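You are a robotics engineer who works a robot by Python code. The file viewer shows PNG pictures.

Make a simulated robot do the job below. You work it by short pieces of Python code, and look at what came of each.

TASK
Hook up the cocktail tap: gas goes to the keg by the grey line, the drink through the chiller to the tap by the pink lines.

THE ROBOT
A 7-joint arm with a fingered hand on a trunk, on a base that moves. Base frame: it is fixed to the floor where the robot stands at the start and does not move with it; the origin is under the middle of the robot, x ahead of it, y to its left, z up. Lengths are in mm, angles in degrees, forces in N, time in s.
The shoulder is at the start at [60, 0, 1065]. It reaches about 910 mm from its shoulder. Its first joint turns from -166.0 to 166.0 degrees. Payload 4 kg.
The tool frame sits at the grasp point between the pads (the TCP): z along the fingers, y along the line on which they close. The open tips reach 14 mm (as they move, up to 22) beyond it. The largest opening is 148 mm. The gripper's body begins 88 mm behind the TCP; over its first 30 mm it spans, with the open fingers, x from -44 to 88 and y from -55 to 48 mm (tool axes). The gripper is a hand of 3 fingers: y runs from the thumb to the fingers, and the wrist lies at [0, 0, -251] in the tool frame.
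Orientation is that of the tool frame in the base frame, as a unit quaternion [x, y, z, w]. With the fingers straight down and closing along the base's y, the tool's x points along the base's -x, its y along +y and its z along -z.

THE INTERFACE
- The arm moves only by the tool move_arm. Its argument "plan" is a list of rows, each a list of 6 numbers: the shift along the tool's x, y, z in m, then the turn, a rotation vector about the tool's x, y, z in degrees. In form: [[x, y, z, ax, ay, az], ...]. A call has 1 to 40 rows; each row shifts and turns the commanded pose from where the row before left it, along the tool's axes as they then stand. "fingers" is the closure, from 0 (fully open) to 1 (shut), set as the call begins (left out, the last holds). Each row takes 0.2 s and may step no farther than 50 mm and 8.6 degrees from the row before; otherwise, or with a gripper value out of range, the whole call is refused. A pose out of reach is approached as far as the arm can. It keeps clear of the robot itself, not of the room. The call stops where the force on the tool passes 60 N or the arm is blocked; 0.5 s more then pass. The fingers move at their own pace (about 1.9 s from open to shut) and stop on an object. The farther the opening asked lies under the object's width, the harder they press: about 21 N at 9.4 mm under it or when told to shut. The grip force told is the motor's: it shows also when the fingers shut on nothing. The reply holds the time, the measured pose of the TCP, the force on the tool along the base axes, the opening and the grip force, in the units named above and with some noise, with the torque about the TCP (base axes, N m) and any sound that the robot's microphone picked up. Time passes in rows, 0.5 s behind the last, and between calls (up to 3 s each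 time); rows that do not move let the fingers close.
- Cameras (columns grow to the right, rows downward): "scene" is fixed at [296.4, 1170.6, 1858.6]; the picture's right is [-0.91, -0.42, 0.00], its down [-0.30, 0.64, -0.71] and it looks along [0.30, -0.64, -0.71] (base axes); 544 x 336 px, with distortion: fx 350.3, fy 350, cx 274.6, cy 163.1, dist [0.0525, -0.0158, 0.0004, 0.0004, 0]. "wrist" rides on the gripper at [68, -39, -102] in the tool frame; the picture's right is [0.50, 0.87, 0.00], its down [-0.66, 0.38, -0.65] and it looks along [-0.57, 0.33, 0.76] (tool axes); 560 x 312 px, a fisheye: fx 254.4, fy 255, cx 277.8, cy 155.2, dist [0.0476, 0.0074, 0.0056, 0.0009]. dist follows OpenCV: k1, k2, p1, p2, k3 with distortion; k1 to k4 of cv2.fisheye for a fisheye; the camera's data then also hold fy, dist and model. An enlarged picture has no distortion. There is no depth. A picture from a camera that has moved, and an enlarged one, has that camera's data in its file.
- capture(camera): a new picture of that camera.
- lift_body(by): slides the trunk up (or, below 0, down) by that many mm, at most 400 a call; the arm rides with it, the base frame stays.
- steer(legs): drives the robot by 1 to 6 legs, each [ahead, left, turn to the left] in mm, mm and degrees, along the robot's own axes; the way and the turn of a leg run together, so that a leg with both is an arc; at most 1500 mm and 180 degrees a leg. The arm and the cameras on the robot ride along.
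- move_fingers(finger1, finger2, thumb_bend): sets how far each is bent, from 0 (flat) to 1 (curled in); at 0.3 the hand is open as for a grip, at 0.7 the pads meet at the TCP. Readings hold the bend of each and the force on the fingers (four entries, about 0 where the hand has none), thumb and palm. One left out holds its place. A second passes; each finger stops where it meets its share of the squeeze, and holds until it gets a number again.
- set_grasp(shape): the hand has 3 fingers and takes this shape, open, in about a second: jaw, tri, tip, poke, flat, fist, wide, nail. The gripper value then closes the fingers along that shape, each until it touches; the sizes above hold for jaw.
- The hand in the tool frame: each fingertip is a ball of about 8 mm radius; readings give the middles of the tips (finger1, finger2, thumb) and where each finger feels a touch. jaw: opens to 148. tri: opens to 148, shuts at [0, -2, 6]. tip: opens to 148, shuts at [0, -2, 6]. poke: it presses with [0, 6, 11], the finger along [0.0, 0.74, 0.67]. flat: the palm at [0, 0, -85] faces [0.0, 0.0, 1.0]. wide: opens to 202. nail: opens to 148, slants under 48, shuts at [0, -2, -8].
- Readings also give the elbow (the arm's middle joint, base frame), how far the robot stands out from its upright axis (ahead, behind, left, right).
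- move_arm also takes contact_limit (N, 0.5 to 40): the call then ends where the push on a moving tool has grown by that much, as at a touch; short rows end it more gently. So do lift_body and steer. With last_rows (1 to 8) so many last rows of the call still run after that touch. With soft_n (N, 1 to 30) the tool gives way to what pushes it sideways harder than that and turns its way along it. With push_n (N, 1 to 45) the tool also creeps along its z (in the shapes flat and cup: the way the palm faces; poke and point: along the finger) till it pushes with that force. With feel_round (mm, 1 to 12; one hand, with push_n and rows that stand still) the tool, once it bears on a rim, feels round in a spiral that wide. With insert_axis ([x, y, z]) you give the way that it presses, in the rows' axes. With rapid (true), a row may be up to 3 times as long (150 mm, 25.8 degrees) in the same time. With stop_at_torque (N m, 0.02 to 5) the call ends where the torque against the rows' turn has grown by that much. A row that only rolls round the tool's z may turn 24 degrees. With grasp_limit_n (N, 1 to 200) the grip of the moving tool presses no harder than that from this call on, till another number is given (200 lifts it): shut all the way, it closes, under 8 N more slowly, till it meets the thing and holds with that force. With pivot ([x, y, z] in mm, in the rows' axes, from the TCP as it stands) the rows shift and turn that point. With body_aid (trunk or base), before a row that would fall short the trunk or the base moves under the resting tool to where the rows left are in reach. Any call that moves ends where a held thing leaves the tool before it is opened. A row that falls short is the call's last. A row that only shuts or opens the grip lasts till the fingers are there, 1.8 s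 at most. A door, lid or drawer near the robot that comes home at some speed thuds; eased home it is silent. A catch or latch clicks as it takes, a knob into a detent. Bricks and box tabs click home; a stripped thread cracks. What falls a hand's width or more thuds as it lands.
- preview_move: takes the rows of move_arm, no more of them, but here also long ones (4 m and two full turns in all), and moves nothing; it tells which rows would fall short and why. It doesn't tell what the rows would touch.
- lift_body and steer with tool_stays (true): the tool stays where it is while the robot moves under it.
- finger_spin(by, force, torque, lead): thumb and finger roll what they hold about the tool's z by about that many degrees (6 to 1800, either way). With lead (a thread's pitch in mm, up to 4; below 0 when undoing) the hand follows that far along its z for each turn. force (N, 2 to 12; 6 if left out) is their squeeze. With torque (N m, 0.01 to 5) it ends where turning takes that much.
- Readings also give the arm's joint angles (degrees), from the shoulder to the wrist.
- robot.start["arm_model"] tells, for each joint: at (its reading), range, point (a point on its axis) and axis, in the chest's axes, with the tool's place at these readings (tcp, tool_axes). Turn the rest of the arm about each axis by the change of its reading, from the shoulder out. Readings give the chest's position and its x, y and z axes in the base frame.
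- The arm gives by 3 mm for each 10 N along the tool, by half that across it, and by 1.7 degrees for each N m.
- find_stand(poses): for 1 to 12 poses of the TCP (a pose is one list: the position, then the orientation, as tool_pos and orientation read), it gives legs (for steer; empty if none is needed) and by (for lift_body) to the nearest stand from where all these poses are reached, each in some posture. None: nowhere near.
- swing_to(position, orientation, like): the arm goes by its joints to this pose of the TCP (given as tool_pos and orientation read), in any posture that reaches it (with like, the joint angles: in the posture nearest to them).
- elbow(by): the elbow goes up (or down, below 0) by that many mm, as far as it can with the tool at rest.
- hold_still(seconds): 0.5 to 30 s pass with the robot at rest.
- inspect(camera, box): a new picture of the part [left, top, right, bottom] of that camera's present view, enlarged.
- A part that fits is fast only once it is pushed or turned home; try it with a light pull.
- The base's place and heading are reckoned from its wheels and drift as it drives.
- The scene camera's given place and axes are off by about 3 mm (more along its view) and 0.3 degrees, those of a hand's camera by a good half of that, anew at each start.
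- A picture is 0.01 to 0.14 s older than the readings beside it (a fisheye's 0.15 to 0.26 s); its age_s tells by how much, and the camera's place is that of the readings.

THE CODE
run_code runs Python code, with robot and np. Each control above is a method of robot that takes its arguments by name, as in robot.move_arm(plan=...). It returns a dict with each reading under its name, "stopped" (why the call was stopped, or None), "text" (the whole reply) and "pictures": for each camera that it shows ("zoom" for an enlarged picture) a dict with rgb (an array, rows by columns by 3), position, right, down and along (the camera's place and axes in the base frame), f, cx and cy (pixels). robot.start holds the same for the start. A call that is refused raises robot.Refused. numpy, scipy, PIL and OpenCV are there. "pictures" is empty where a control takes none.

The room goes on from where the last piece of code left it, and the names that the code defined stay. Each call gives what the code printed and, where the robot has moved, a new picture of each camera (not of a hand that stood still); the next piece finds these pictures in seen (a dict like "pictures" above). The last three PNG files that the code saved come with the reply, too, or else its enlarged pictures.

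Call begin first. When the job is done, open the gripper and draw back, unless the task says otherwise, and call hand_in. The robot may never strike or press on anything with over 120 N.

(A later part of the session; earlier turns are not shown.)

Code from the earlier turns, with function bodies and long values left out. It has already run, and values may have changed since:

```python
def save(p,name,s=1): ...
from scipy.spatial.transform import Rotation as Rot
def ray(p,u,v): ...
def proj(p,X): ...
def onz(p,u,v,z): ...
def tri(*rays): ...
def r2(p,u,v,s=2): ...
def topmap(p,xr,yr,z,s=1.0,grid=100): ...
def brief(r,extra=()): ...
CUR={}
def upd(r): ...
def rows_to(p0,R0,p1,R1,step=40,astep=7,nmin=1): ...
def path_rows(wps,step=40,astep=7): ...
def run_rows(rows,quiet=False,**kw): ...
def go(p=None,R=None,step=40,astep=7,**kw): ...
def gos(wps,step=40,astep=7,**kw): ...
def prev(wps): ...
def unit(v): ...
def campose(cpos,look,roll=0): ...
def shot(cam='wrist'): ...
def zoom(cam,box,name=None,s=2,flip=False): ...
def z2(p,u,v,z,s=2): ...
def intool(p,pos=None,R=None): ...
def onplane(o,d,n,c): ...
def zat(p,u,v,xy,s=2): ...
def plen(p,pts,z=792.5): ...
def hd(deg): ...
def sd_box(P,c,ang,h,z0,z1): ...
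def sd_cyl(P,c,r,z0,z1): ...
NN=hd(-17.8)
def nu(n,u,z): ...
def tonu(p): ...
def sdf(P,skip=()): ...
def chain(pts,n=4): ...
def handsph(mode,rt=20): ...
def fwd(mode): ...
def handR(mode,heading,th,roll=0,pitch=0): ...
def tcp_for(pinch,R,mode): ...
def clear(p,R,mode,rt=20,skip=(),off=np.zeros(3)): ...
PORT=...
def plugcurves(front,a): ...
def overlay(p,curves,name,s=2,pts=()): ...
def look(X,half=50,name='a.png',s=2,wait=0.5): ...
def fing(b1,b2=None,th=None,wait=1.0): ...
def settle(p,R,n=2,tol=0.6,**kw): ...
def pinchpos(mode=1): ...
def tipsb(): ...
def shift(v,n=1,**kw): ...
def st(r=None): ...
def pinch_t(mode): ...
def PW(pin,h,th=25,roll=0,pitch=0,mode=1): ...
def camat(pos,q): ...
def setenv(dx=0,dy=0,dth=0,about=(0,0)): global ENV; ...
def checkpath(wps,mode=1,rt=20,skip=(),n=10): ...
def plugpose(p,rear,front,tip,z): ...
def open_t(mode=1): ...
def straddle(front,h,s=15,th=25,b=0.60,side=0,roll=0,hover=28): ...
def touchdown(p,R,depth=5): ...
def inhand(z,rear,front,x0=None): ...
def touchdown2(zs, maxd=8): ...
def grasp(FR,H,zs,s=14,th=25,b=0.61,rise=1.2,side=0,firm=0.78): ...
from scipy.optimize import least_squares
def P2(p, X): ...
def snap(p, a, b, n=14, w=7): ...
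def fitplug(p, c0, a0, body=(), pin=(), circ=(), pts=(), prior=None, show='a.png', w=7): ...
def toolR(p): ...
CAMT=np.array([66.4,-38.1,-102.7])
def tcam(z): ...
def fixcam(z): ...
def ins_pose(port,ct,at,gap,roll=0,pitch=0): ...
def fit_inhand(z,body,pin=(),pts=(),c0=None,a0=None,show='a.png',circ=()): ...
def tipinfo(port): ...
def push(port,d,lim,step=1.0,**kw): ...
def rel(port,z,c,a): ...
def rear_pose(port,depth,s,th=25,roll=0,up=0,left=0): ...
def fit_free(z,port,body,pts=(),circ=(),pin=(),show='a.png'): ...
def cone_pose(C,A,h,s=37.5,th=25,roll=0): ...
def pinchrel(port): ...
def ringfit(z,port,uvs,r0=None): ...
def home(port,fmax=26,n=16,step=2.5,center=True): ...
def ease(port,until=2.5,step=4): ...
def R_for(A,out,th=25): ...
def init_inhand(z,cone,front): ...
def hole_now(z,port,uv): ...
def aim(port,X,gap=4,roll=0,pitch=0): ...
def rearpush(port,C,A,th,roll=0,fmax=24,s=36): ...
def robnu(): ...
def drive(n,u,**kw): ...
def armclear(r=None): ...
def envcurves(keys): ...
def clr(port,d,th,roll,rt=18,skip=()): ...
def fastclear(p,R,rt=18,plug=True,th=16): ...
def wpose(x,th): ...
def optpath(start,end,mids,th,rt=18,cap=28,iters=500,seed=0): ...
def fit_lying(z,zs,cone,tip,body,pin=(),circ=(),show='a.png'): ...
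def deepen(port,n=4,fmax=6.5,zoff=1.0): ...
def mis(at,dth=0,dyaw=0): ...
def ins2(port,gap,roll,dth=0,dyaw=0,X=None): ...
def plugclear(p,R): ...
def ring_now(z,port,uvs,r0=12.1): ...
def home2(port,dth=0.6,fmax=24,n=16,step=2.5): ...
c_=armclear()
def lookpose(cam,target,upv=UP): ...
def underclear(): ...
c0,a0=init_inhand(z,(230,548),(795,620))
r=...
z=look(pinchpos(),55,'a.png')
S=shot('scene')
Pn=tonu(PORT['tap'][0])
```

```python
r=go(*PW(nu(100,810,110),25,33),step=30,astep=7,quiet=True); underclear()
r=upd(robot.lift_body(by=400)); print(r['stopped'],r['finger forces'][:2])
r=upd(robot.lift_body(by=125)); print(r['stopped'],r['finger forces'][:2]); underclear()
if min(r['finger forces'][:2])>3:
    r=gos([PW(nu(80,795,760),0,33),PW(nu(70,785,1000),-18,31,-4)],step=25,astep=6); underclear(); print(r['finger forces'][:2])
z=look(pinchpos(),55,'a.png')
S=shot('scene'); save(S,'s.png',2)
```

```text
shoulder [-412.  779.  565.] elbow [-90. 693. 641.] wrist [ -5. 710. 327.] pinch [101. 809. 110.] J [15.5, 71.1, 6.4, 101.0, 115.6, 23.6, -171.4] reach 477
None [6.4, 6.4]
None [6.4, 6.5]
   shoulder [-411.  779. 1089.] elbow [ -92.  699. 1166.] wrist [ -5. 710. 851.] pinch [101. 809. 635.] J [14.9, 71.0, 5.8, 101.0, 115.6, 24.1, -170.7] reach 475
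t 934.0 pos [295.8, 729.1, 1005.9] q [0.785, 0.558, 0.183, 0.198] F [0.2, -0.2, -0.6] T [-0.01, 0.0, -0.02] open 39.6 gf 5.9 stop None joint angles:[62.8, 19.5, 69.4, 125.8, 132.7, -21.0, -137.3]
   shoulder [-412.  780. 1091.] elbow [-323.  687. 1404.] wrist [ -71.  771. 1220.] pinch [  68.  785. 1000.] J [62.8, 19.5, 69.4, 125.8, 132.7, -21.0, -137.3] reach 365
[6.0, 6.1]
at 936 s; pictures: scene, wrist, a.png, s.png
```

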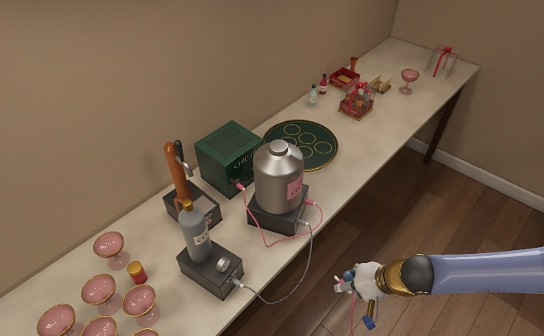

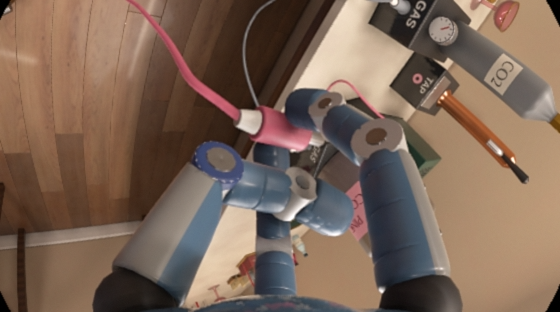

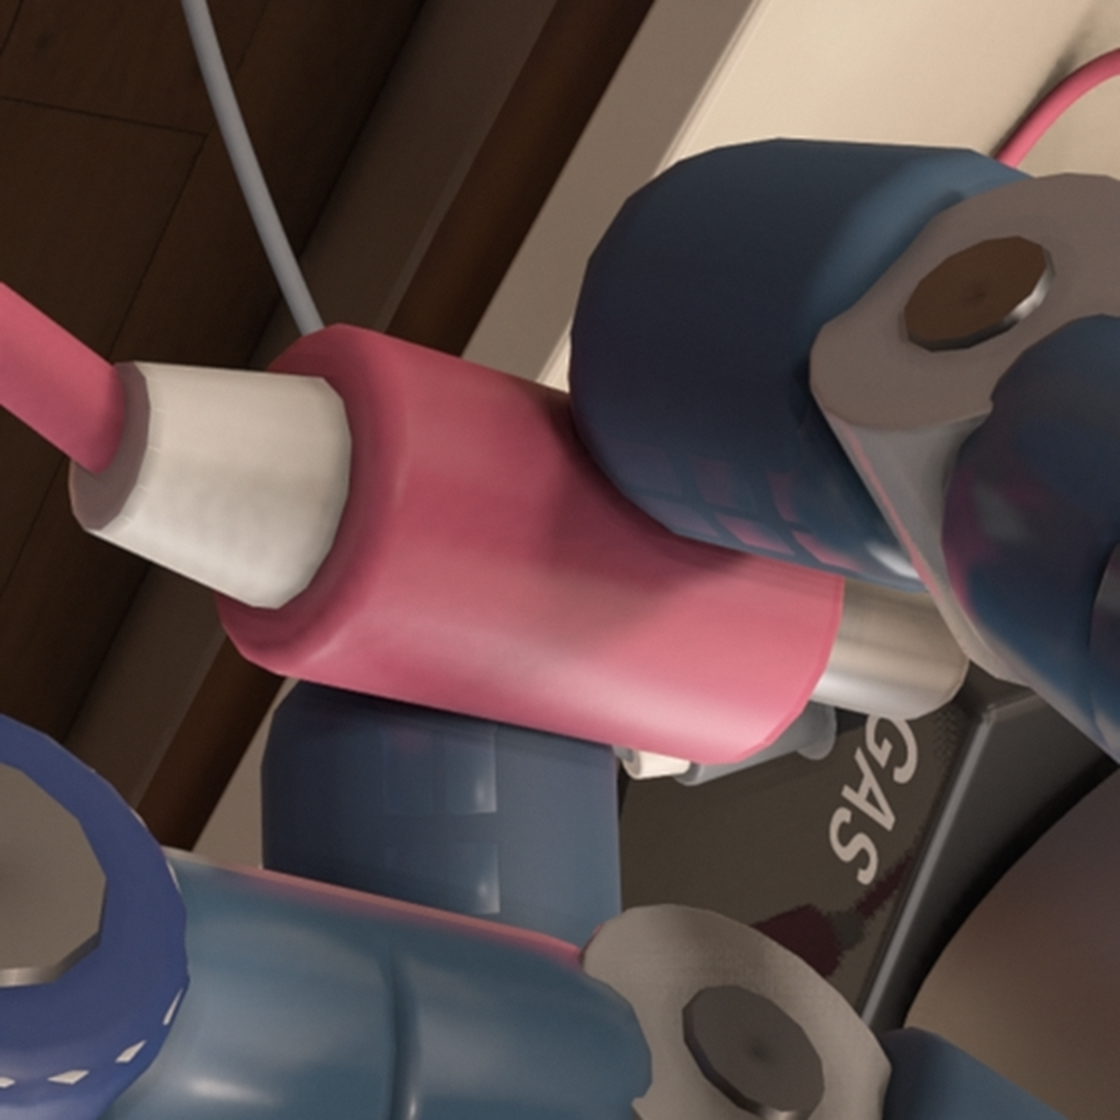

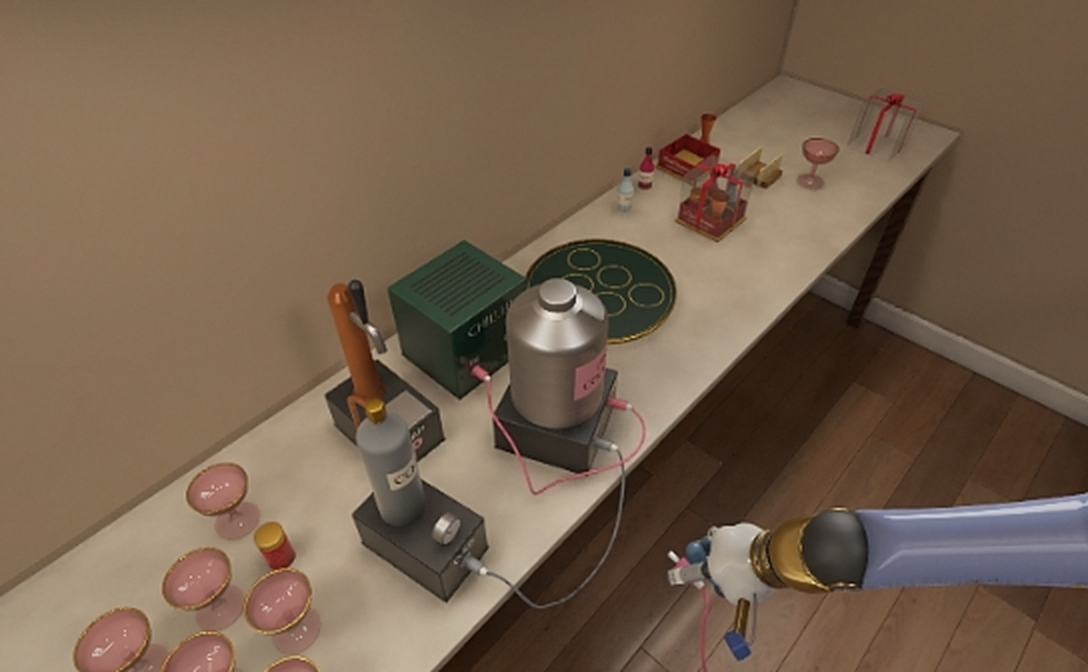

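```python
c0,a0=init_inhand(z,(110,447),(760,630))
ct,at=fit_inhand(z,body=[((305,681),(700,761)),((380,335),(555,387))],pts=[(-40,(110,447))],circ=[(0,9,[(843,595),(828,665),(785,733)])],c0=c0,a0=a0)
W=seen['wrist']; overlay(W,envcurves(['kegbase','chiller','gasbase','tapbase']),'w.png',2,pts=[PORT['tap'][0]])
print(robot.start['arm_model'])
```

```text
fit rms 0.26 front [-0.19 15.62 12.34] axis [-1.94 94.2  33.5 ]
yaw -1.1 theta 19.6 axis - tips [-0.25  0.35 -1.01] s 12.4 tips yaw -1.4
{'at': [-6.23, -32.77, -62.63, 110.7, -28.8, 86.3, -140.12], 'range': [[-164.0, 164.0], [-84.0, 118.0], [-147.0, 147.0], [2.0, 147.0], [-164.0, 164.0], [-115.0, 115.0], [-172.0, 172.0]], 'point': [[60.1, 0.0, -161.7], [60.1, 0.0, 0.2], [5.8, -5.9, 85.1], [-103.5, -50.5, 292.3], [-49.4, -142.6, 317.6], [91.3, -311.0, 303.4], [91.3, -311.0, 233.4]], 'axis': [[-0.0001, 0.0, -1.0], [-0.1085, 0.9941, 0.0], [-0.538, -0.0587, 0.8409], [0.6925, 0.5381, 0.4806], [0.6398, -0.7658, -0.0645], [0.7674, 0.6411, -0.0001], [-0.0001, -0.0001, -1.0]], 'slides': [False, False, False, False, False, False, False], 'tcp': [91.3, -311.0, 52.7], 'tool_axes': [[-1.0, 0.0001, 0.0001], [0.0001, 1.0, -0.0001], [-0.0001, -0.0001, -1.0]]}
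at 936 s; pictures: a.png, w.png
```

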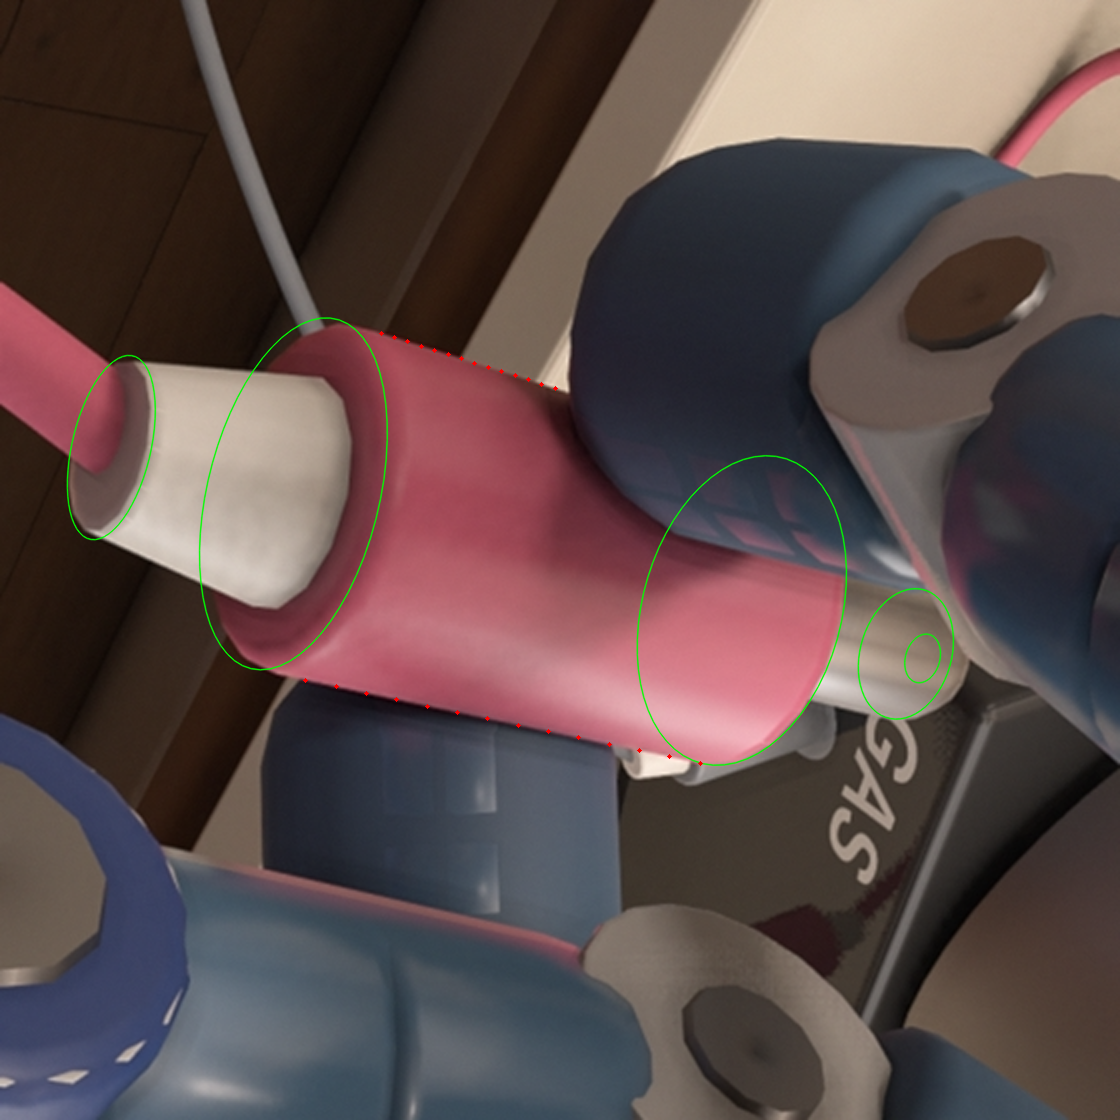

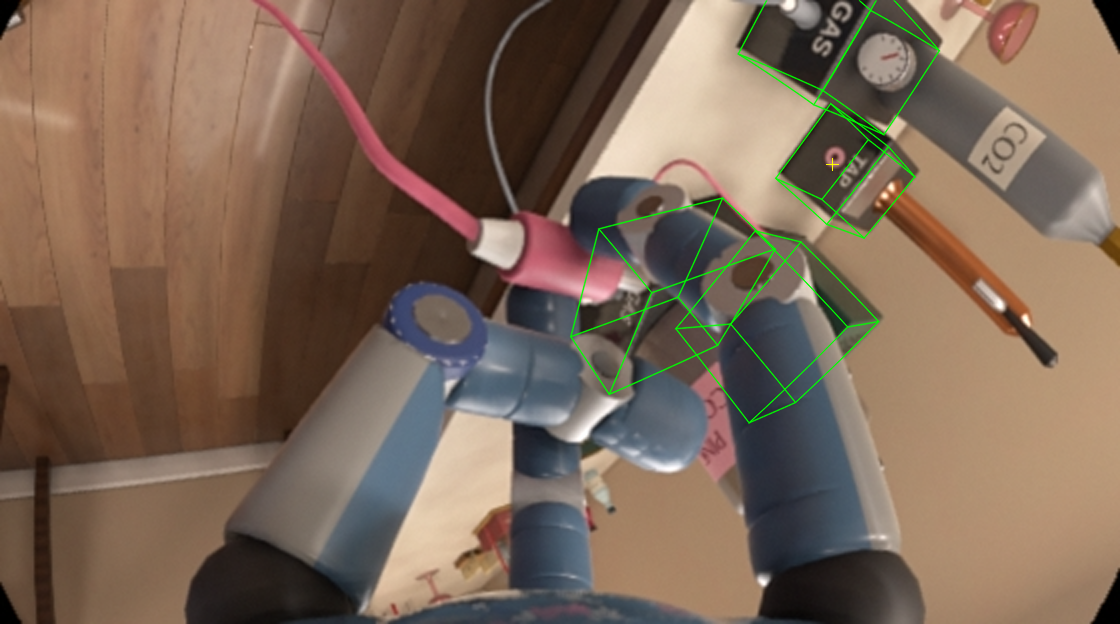

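```python
p,R=PW(nu(110,790,1000),-18,31,-4)
r=upd(robot.swing_to(position=list(map(float,p)),orientation=list(map(float,R.as_quat())),like=[0,10,0,120,0,20,0])); brief(r,['joint angles','finger forces'])
if min(r['finger forces'][:2])>3:
    (n0,u0),_=robnu(); pn=tonu(pinchpos()); dn=415-pn[0]; du=793-pn[1]
    print([clear(CUR['p']+nu(dn*t,du*t,0),CUR['R'],1,18) for t in (.7,.85,1)])
    r=drive(n0+dn,u0+du); print(r['finger forces'][:2],r['clock']); armclear()
W=robot.capture(camera='wrist')['pictures']['wrist']; overlay(W,envcurves(['kegbase','chiller','gasbase','tapbase']),'w.png',2,pts=[PORT['tap'][0]])
c_=proj(W,pinchpos()); z=zoom('wrist',[c_[0]-55,c_[1]-55,c_[0]+55,c_[1]+55],'a.png',2)
zs=zoom('scene',[170,146,360,336],'b.png',2)
```

```text
Traceback (most recent call last):
  File "code171", line 2, in <module>
    r=upd(robot.swing_to(position=list(map(float,p)),orientation=list(map(float,R.as_quat())),like=[0,10,0,120,0,20,0])); brief(r,['joint angles','finger forces'])
          ~~~~~~~~~~~~~~^^^^^^^^^^^^^^^^^^^^^^^^^^^^^^^^^^^^^^^^^^^^^^^^^^^^^^^^^^^^^^^^^^^^^^^^^^^^^^^^^^^^^^^^^^^^^^^
Refused: it found no way there; nothing moved
at 936 s; pictures: scene, wrist
```

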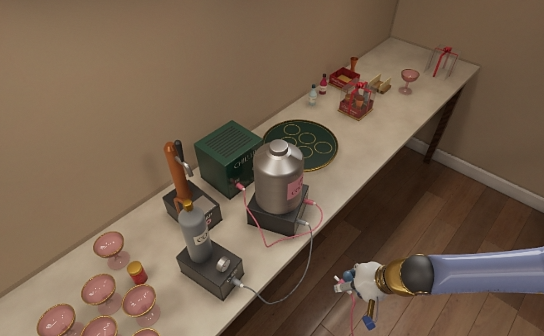

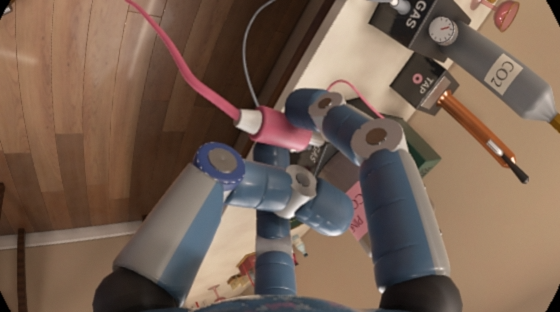

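```python
AM=robot.start['arm_model']
def fk(q,r=None,full=False):
    r=CUR['r'] if r is None else r
    Rr=Rot.identity(); t=np.zeros(3); pts=[]
    for i in range(7):
        a=np.array(AM['axis'][i]); pt=np.array(AM['point'][i]); pts.append(Rr.apply(pt)+t)
        Ri=Rot.from_rotvec(unit(a)*np.radians(q[i]-AM['at'][i]))
        t=Rr.apply(pt-Ri.apply(pt))+t; Rr=Rr*Ri
    C=Rot.from_matrix(np.array(r['chest axes']).T); c=np.array(r['chest position'])
    p=C.apply(Rr.apply(AM['tcp'])+t)+c; R=C*Rr*Rot.from_matrix(np.array(AM['tool_axes']).T)
    return (p,R,C.apply(np.array(pts))+c) if full else (p,R)
q0=np.array(CUR['r']['joint angles']); p,R=fk(q0); print(p-CUR['p'],np.degrees((R.inv()*CUR['R']).magnitude()))
def ik(p,R,like,w=0.02):
    f=lambda q:np.r_[fk(q)[0]-p,np.degrees((fk(q)[1].inv()*R).as_rotvec())*4,(q-np.array(like))*w]
    s=least_squares(f,np.array(like,float)); return s.x
for tgt,like in [(PW(nu(110,790,1000),-18,31,-4),[0,10,0,120,0,20,0]),(PW(nu(110,790,1060),-18,31,-4),[0,10,0,120,0,20,0]),(PW(nu(130,780,1100),-18,31,0,50),[0,10,0,120,0,-30,0])]:
    q1=ik(*tgt,like); print(q1.round(), [tonu(fk(q0+(q1-q0)*t)[0]).round() for t in (.2,.4,.6,.8)], [round(np.degrees((fk(q0+(q1-q0)*t)[1].inv()*CUR['R']).magnitude())) for t in (.2,.4,.6,.8)])
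P,h=PORT['tap']
for like in ([0,30,0,100,60,25,-55],[30,30,40,100,133,-21,-137]):
    q=ik(*PW(P-hd(h)*30+nu(-467+60,0,0),h,26,-20),like); print(q.round())
```

```text
[ 1.16 -0.68  0.33] 0.06166181024017546
[  6.  14.   6. 118.   8.  17.  -6.] [array([ 104.,  779., 1019.]), array([ 129.,  793., 1028.]), array([ 133.,  812., 1027.]), array([ 120.,  815., 1016.])] [9, 14, 14, 9]
[  3.   9.   2. 113.   7.  28.  -5.] [array([ 114.,  784., 1033.]), array([ 142.,  806., 1057.]), array([ 143.,  830., 1067.]), array([ 125.,  829., 1065.])] [11, 18, 18, 12]
[ -0.  13.  -0. 141.   0. -55.  -0.] [array([ 48., 726., 978.]), array([ 60., 681., 989.]), array([  88.,  671., 1025.]), array([ 115.,  706., 1067.])] [15, 28, 38, 45]
[ 11.  43.   9. 108.  75.  15. -73.]
[  34.   51.   39.  108.  130.   -8. -141.]
at 936 s; pictures: none, as the robot has not moved
```

```python
done=False
for tgt,like in [(PW(nu(110,790,1060),-18,31,-4),[3,9,2,113,7,28,-5]),(PW(nu(70,790,1000),-18,31,-4),[6,10,6,124,8,15,-6]),(PW(nu(110,790,1100),-18,20,0),[0,9,0,100,0,50,0]),(PW(nu(60,790,1150),-18,25,0),[0,0,0,108,0,50,0]),(PW(nu(110,790,1000),-18,31,-4),[20,14,25,118,50,5,-50])]:
    try:
        r=upd(robot.swing_to(position=list(map(float,tgt[0])),orientation=list(map(float,tgt[1].as_quat())),like=like)); brief(r,['joint angles','finger forces']); done=True; break
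    except robot.Refused as e: print('refused',like,e)
if done:
    W=robot.capture(camera='wrist')['pictures']['wrist']; c_=proj(W,pinchpos()); z=zoom('wrist',[c_[0]-55,c_[1]-55,c_[0]+55,c_[1]+55],'a.png',2)
```

```text
refused [3, 9, 2, 113, 7, 28, -5] it found no way there; nothing moved
refused [6, 10, 6, 124, 8, 15, -6] it found no way there; nothing moved
refused [0, 9, 0, 100, 0, 50, 0] it found no way there; nothing moved
refused [0, 0, 0, 108, 0, 50, 0] it found no way there; nothing moved
refused [20, 14, 25, 118, 50, 5, -50] it found no way there; nothing moved
at 936 s; pictures: scene, wrist
```

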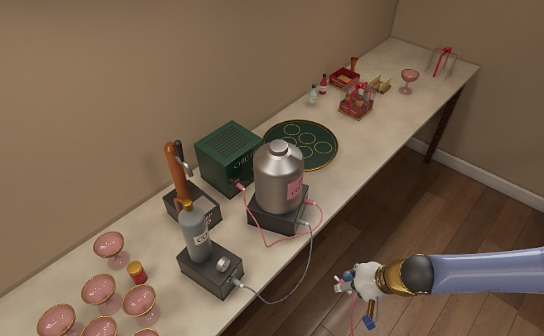

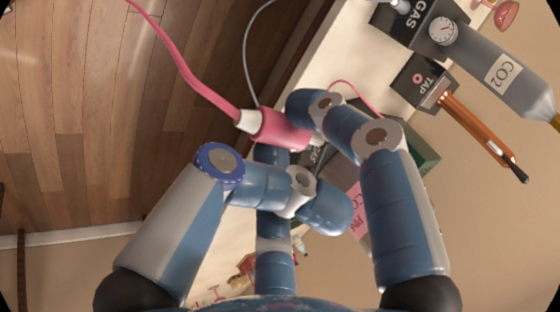

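```python
W=robot.capture(camera='wrist')['pictures']['wrist']; c_=proj(W,pinchpos()); z=zoom('wrist',[c_[0]-55,c_[1]-55,c_[0]+55,c_[1]+55],'a.png',2)
def autofit(z,show='a.png',w=12):
    # refit from the last fit: edges are predicted, then snapped
    t=tcam(z); o=CAMT; segs=[]
    c,a=ct,at
    for sg,(s0,s1) in ((1,(-27,-4)),(-1,(-27,-18))):
        out=[]
        for s_ in (s0,s1):
            X=c+a*s_; v=X-o; vp=v-a*(v@a); n=unit(np.cross(a,vp)); d=np.linalg.norm(vp)
            cand=[X+9*(-unit(vp)*9/d+k*n*np.sqrt(1-81/d**2)) for k in (1,-1)]
            uv=[P2(t,np.array([q]))[0] for q in cand]; uv.sort(key=lambda q:-sg*q[1]); out.append(tuple(uv[0]))
        segs.append(tuple(out))
    return segs
print(autofit(z))
for q in ([0,12,0,125,0,-25,0],[0,35,0,105,-105,-15,107]): 
    p,R=fk(q); print(tonu(p).round(),tonu(R.apply([0,0,1])).round(2))
```

```text
[((np.float64(303.33637929743634), np.float64(689.8118145127512)), (np.float64(650.214578704014), np.float64(762.745275516485))), ((np.float64(389.1452743645126), np.float64(345.9008472829497)), (np.float64(531.712535942936), np.float64(390.1869099919891)))]
[ 174.  781. 1107.] [ 0.93  0.   -0.37]
[190. 844. 925.] [ 0.57  0.25 -0.78]
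at 936 s; pictures: a.png
```

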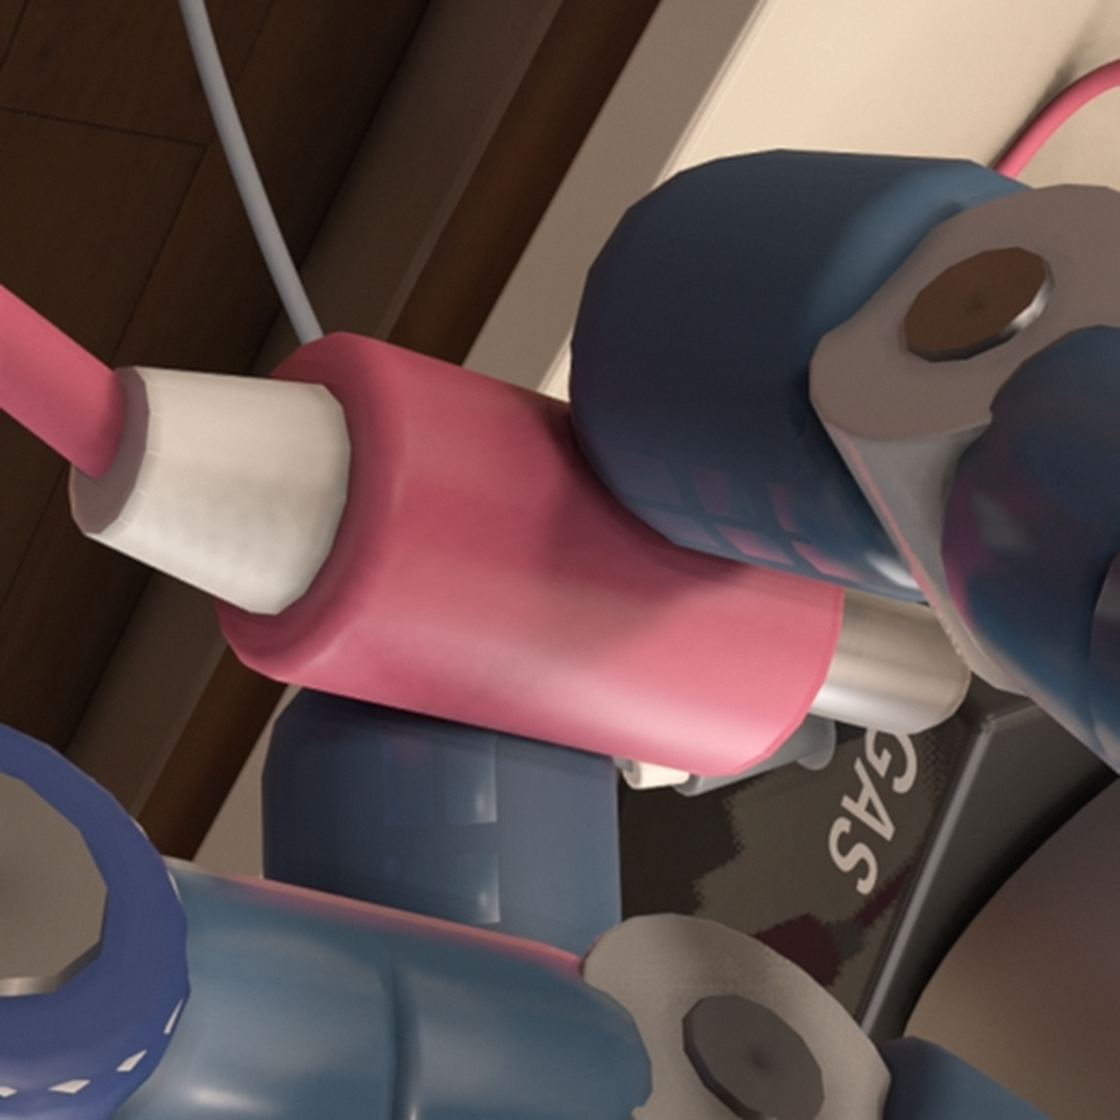

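```python
qs=[q0,np.array([35,10,38,125,80,-28,-83.]),np.array([2,8,0,125,0,-35,2.])]
wps=[]
for a_,b_ in zip(qs,qs[1:]):
    for t in (.25,.5,.75,1): wps.append(fk(a_+(b_-a_)*t))
print([tonu(w[0]).round() for w in wps])
r=gos(wps,step=30,astep=6); print(r['finger forces'][:2]); underclear()
if min(r['finger forces'][:2])>3:
    (n0,u0),_=robnu(); pn=tonu(pinchpos()); dn=430-pn[0]; du=795-pn[1]
    cs=[clear(CUR['p']+nu(dn*t,du*t,0),CUR['R'],1,18) for t in (.7,.85,1)]; print(cs)
    if min(c[0] for c in cs)>22:
        r=drive(n0+dn,u0+du); print(r['finger forces'][:2],r['clock']); armclear()
W=robot.capture(camera='wrist')['pictures']['wrist']; overlay(W,envcurves(['kegbase','chiller','gasbase','tapbase']),'w.png',2,pts=[PORT['tap'][0]])
c_=proj(W,pinchpos()); z=zoom('wrist',[c_[0]-55,c_[1]-55,c_[0]+55,c_[1]+55],'a.png',2)
zs=zoom('scene',[170,146,360,336],'b.png',2)
```

```text
[array([  69.,  755., 1006.]), array([  81.,  728., 1019.]), array([  97.,  705., 1044.]), array([ 113.,  689., 1078.]), array([ 137.,  685., 1111.]), array([ 159.,  697., 1144.]), array([ 174.,  724., 1172.]), array([ 181.,  761., 1191.])]
t 939.6 pos [404.0, 667.7, 1189.8] q [0.629, 0.421, 0.387, 0.527] F [0.1, -0.2, -0.8] T [0.0, 0.0, 0.0] open 39.7 gf 6.1 stop None joint angles:[52.9, 12.9, 55.8, 125.0, 10.1, -35.4, -15.9]
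[6.1, 6.2]
   shoulder [-412.  780. 1091.] elbow [-330.  723. 1416.] wrist [ -68.  768. 1226.] pinch [ 191.  759. 1193.] J [52.9, 12.9, 55.8, 125.0, 10.1, -35.4, -15.9] reach 370
[(160.4, 'keg', 'f2'), (152.8, 'keg', 'f2'), (132.8, 'co2top', 'f1')]
drive None (array([-234.44,  812.95]), -17.8) tcp [ 417.82  789.62 1190.2 ]
[6.3, 6.3] 942.1
   arm clear 266 keg elbow [ -92.23  755.05 1410.9 ] wrist [ 169.61  799.13 1226.33] J [52.9, 13.0, 55.8, 125.0, 10.0, -35.5, -15.9]
at 943 s; pictures: scene, wrist, w.png, a.png, b.png
```

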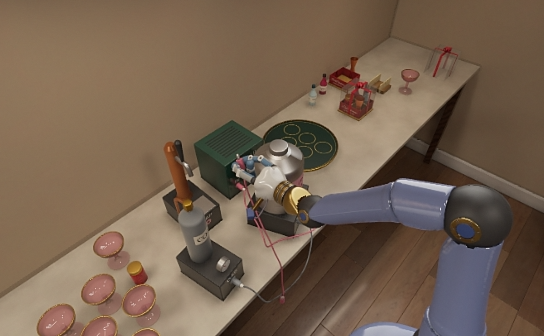

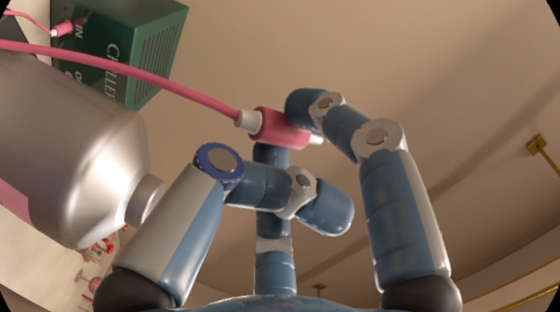

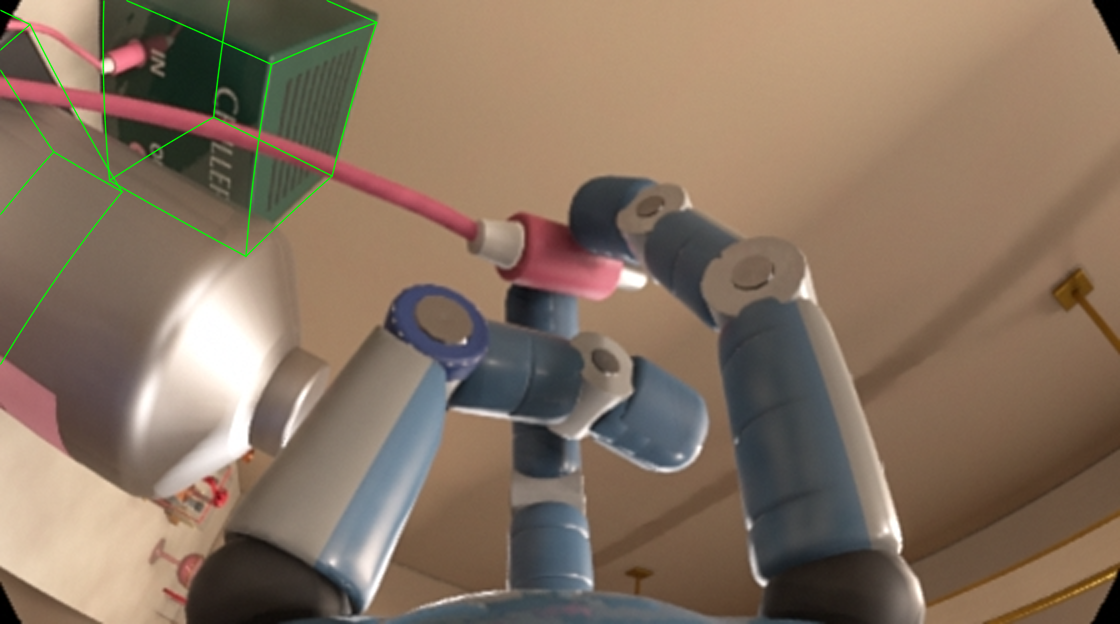

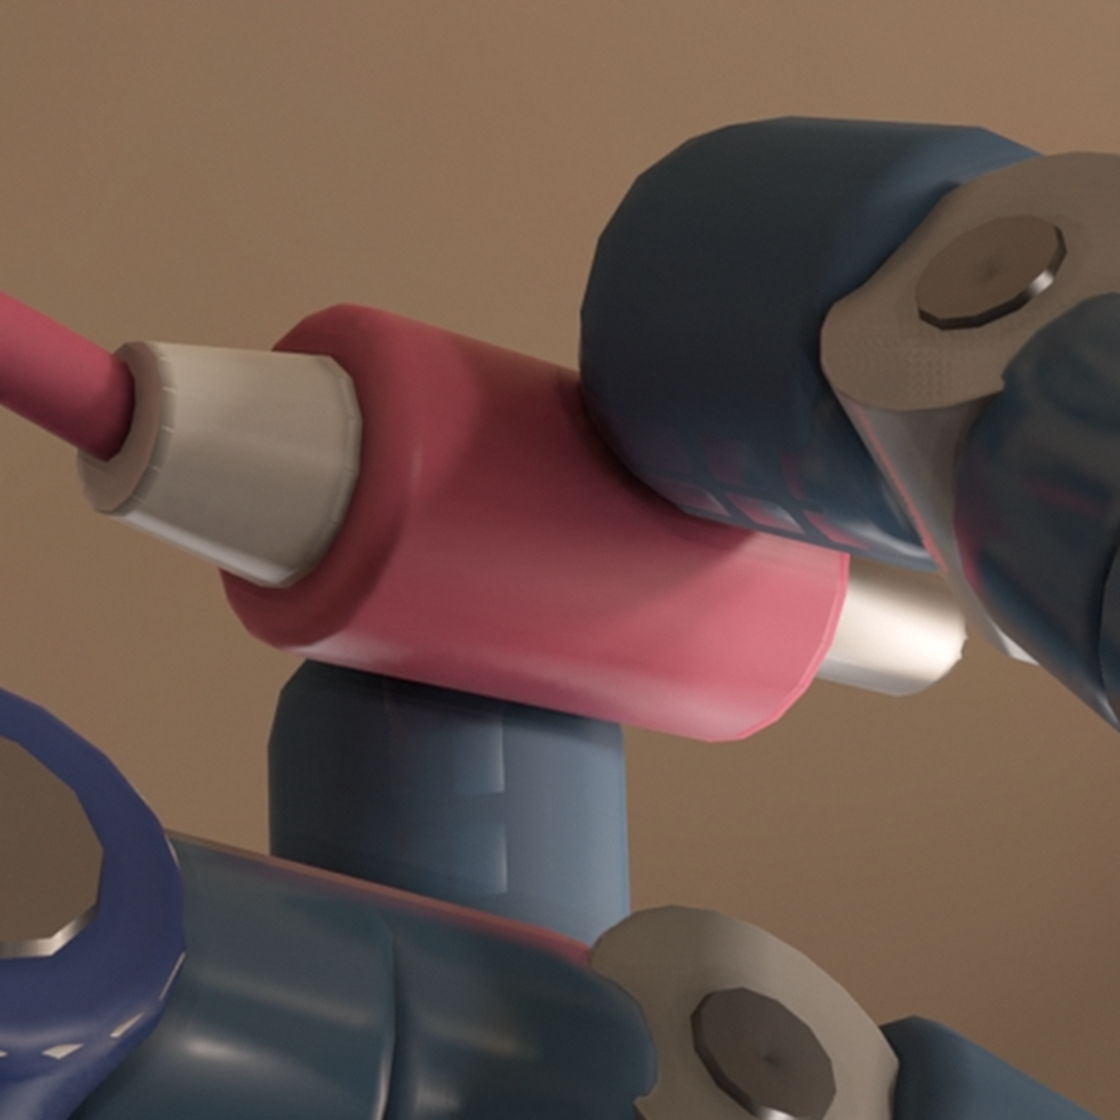

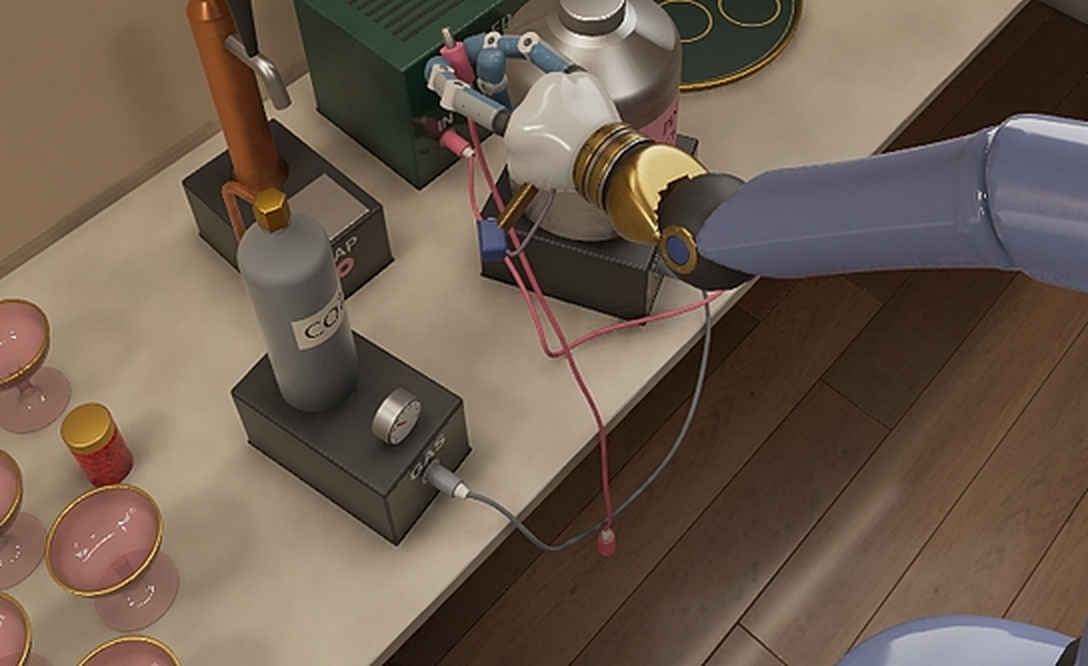

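```python
setenv(5.5-6.3+0.8+1.5,1+5.3-0.4+4.8)
for k in ('in','out','tap'): PORT[k]=(PORT[k][0]+[1.5,4.8,0],PORT[k][1])
A_=PW(nu(425,803,1085),-3,62,-10); B_=PW(nu(400,803,965),-6,42,-14)
checkpath([A_,B_],rt=18); print([clear(B_[0]+NN*d_,B_[1],1,18) for d_ in (40,80)])
q=np.array(CUR['r']['joint angles'])
for w in (A_,B_): q=ik(*w,q); print(q.round())
for w in (A_,B_):
    r=go(*w,step=30,astep=6,quiet=True); print(r['stopped'],r['finger forces'][:2]); armclear()
if min(r['finger forces'][:2])>3:
    (n0,u0),_=robnu(); r=drive(n0+70,u0); armclear()
W=robot.capture(camera='wrist')['pictures']['wrist']; overlay(W,envcurves(['kegbase','chiller','gasbase','tapbase']),'w.png',2,pts=[PORT['tap'][0]])
c_=proj(W,pinchpos()); z=zoom('wrist',[c_[0]-55,c_[1]-55,c_[0]+55,c_[1]+55],'a.png',2)
c_=np.clip(proj(W,PORT['tap'][0]),[40,40],[520,272]); zt=zoom('wrist',[c_[0]-40,c_[1]-40,c_[0]+40,c_[1]+40],'b.png',2); zt['tp']=CUR['p'].copy(); zt['tR']=CUR['R']
```

```text
clearance [(69.6, 'keg', 'f2'), (55.6, 'keg', 'f2')]
[(44.6, 'keg', 'f2'), (33.6, 'keg', 'palm')]
[ 69.  37.  71. 117.  -5.  -7. -24.]
[ 53.  38.  52. 113.  -4.   6. -20.]
None [6.2, 6.3]
   arm clear 193 keg elbow [ -65.99  639.96 1360.  ] wrist [ 203.82  723.69 1199.51] J [67.5, 34.9, 68.7, 117.5, -22.2, -7.0, -5.4]
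None [6.2, 6.2]
   arm clear 144 keg elbow [ -16.12  642.95 1335.9 ] wrist [ 235.44  722.88 1150.34] J [54.9, 39.5, 54.8, 113.3, -20.3, 6.5, -4.2]
drive None (array([-166.71,  811.38]), -17.9) tcp [461.74 801.   970.5 ]
   arm clear 92 keg elbow [  55.49  640.73 1337.5 ] wrist [ 305.92  722.97 1151.14] J [54.7, 39.4, 54.6, 113.2, -20.3, 6.6, -4.1]
at 951 s; pictures: scene, wrist, w.png, a.png, b.png
```

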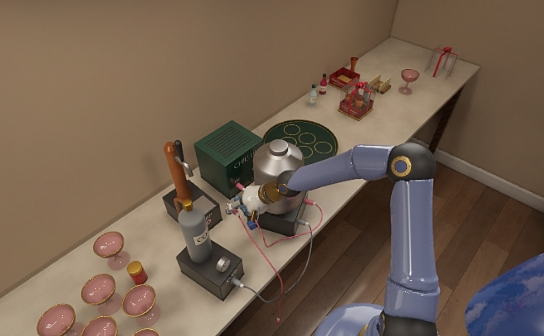

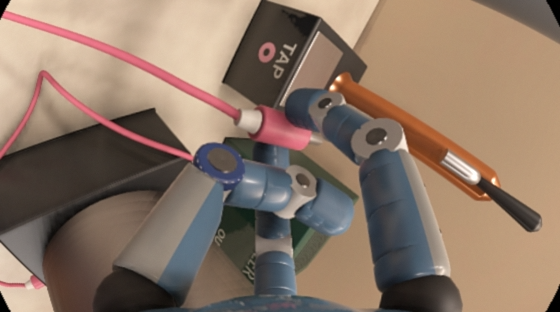

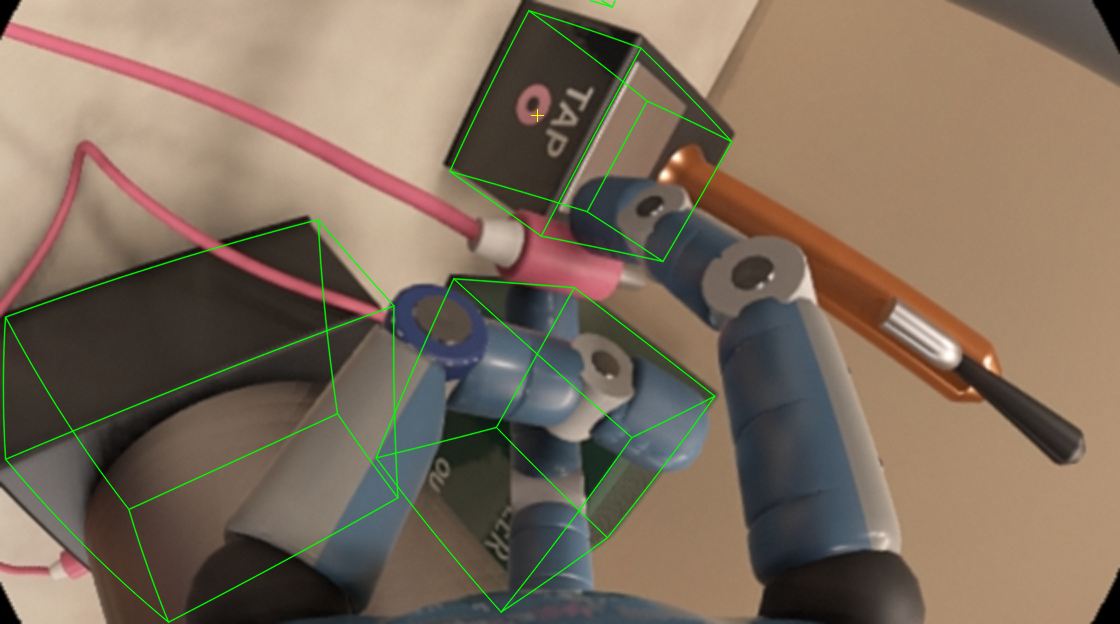

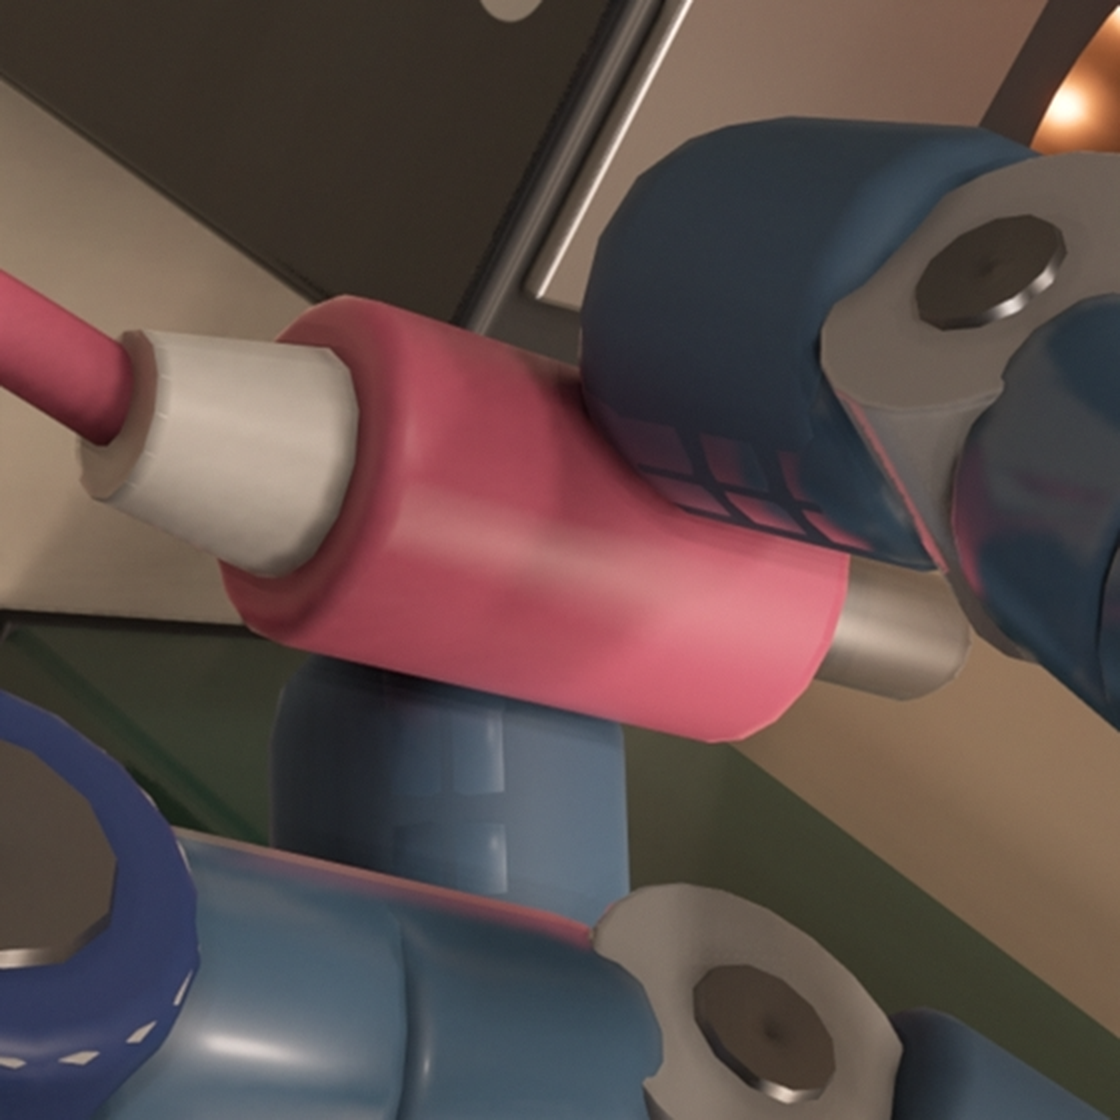

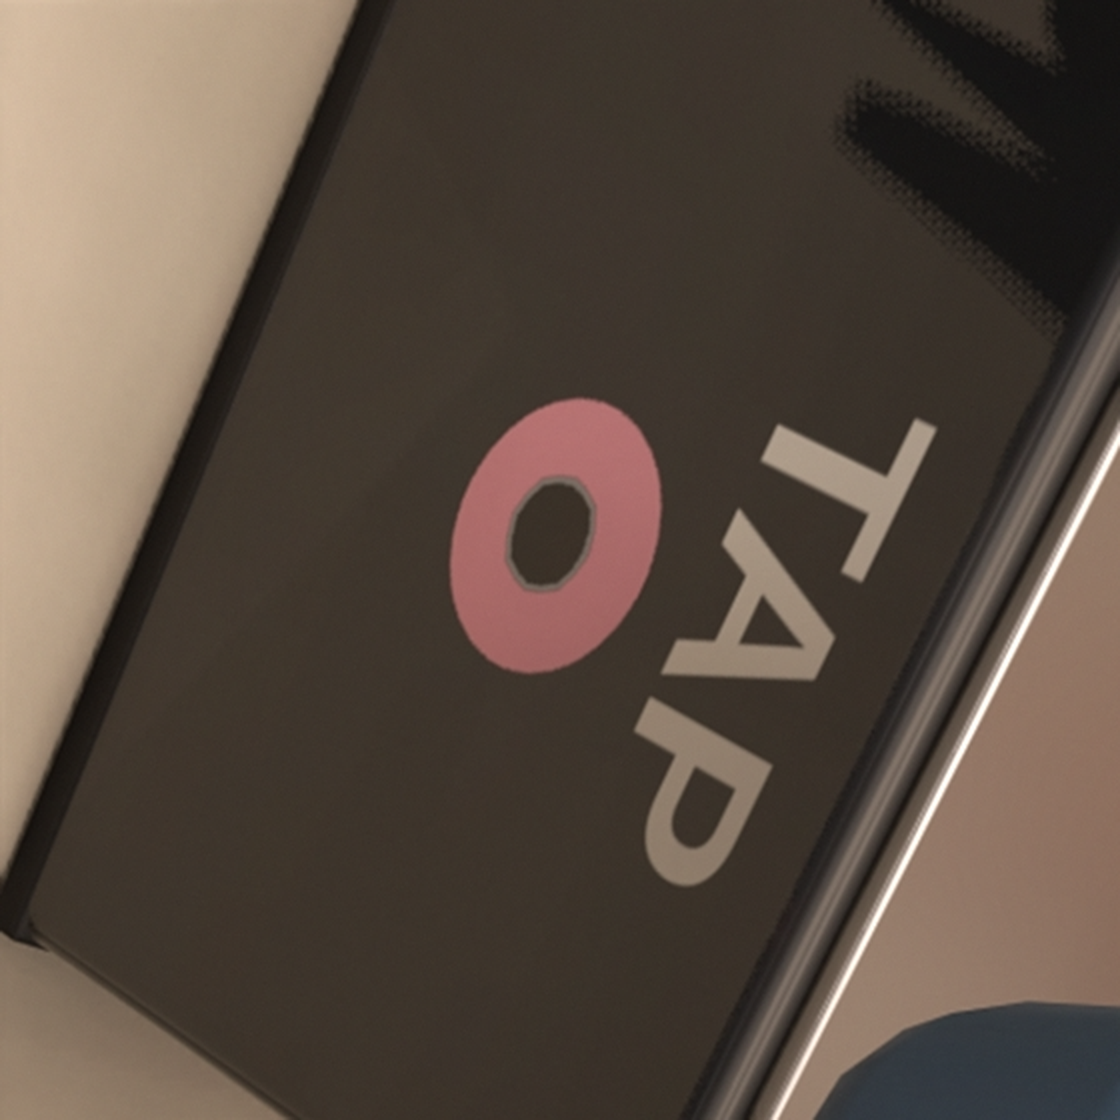

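```python
t=fixcam(zt); X=z2(t,550,534,830.7); e1,e2=z2(t,358,0,780),z2(t,0,880,780); ht=np.degrees(np.arctan2(*(e1-e2)[1::-1]))-90
dX=X-PORT['tap'][0]; print(tonu(dX),ht)
EOFF=np.array([5.5-6.3+0.8+1.5,1+5.3-0.4+4.8])+dX[:2]; setenv(*EOFF)
for k in ('in','out'): PORT[k]=(PORT[k][0]+[dX[0],dX[1],0],PORT[k][1])
PORT['tap']=(X,-16.9); ringfit(zt,'tap',[(580,398),(645,435),(661,510),(630,605),(570,662),(520,673),(462,625),(450,560),(485,460)])
ct,at=fit_inhand(z,body=[((305,650),(700,740)),((385,303),(560,364))],pts=[(-40,(118,415))],circ=[(0,9,[(848,575),(832,645),(790,712)])])
for dth,roll in [(0,-18),(0,-20),(4,-18),(4,-20),(4,-22)]: print(dth,roll,[clear(*ins2('tap',g,roll,dth,0),1,18) for g in (12,3,-7)])
overlay(W,envcurves(['kegbase','chiller','gasbase','tapbase','co2']),'w.png',2,pts=[PORT['tap'][0]])
```

```text
[-7.46  2.47  0.2 ] -16.484766528968663
ring centre [-0.03  0.44] r 12.068419632709409 rms 0.11485109975420772
fit rms 0.25 front [-0.32 15.33 12.5 ] axis [-3.16 94.29 33.17]
yaw -1.8 theta 19.4 axis - tips [-0.23  0.25 -0.73] s 12.2 tips yaw -1.4
0 -18 [(17.2, 'keg', 'wrist'), (14.5, 'tapbase', 'f2'), (4.5, 'tapbase', 'f2')]
0 -20 [(9.2, 'keg', 'wrist'), (9.5, 'keg', 'wrist'), (4.5, 'tapbase', 'f2')]
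4 -18 [(17.2, 'co2', 'cam'), (14.2, 'co2', 'cam'), (6.1, 'tapbase', 'f2')]
4 -20 [(13.2, 'keg', 'wrist'), (12.4, 'keg', 'wrist'), (6.1, 'tapbase', 'f2')]
4 -22 [(5.6, 'keg', 'wrist'), (4.8, 'keg', 'wrist'), (4.5, 'keg', 'wrist')]
at 951 s; pictures: a.png, w.png
```

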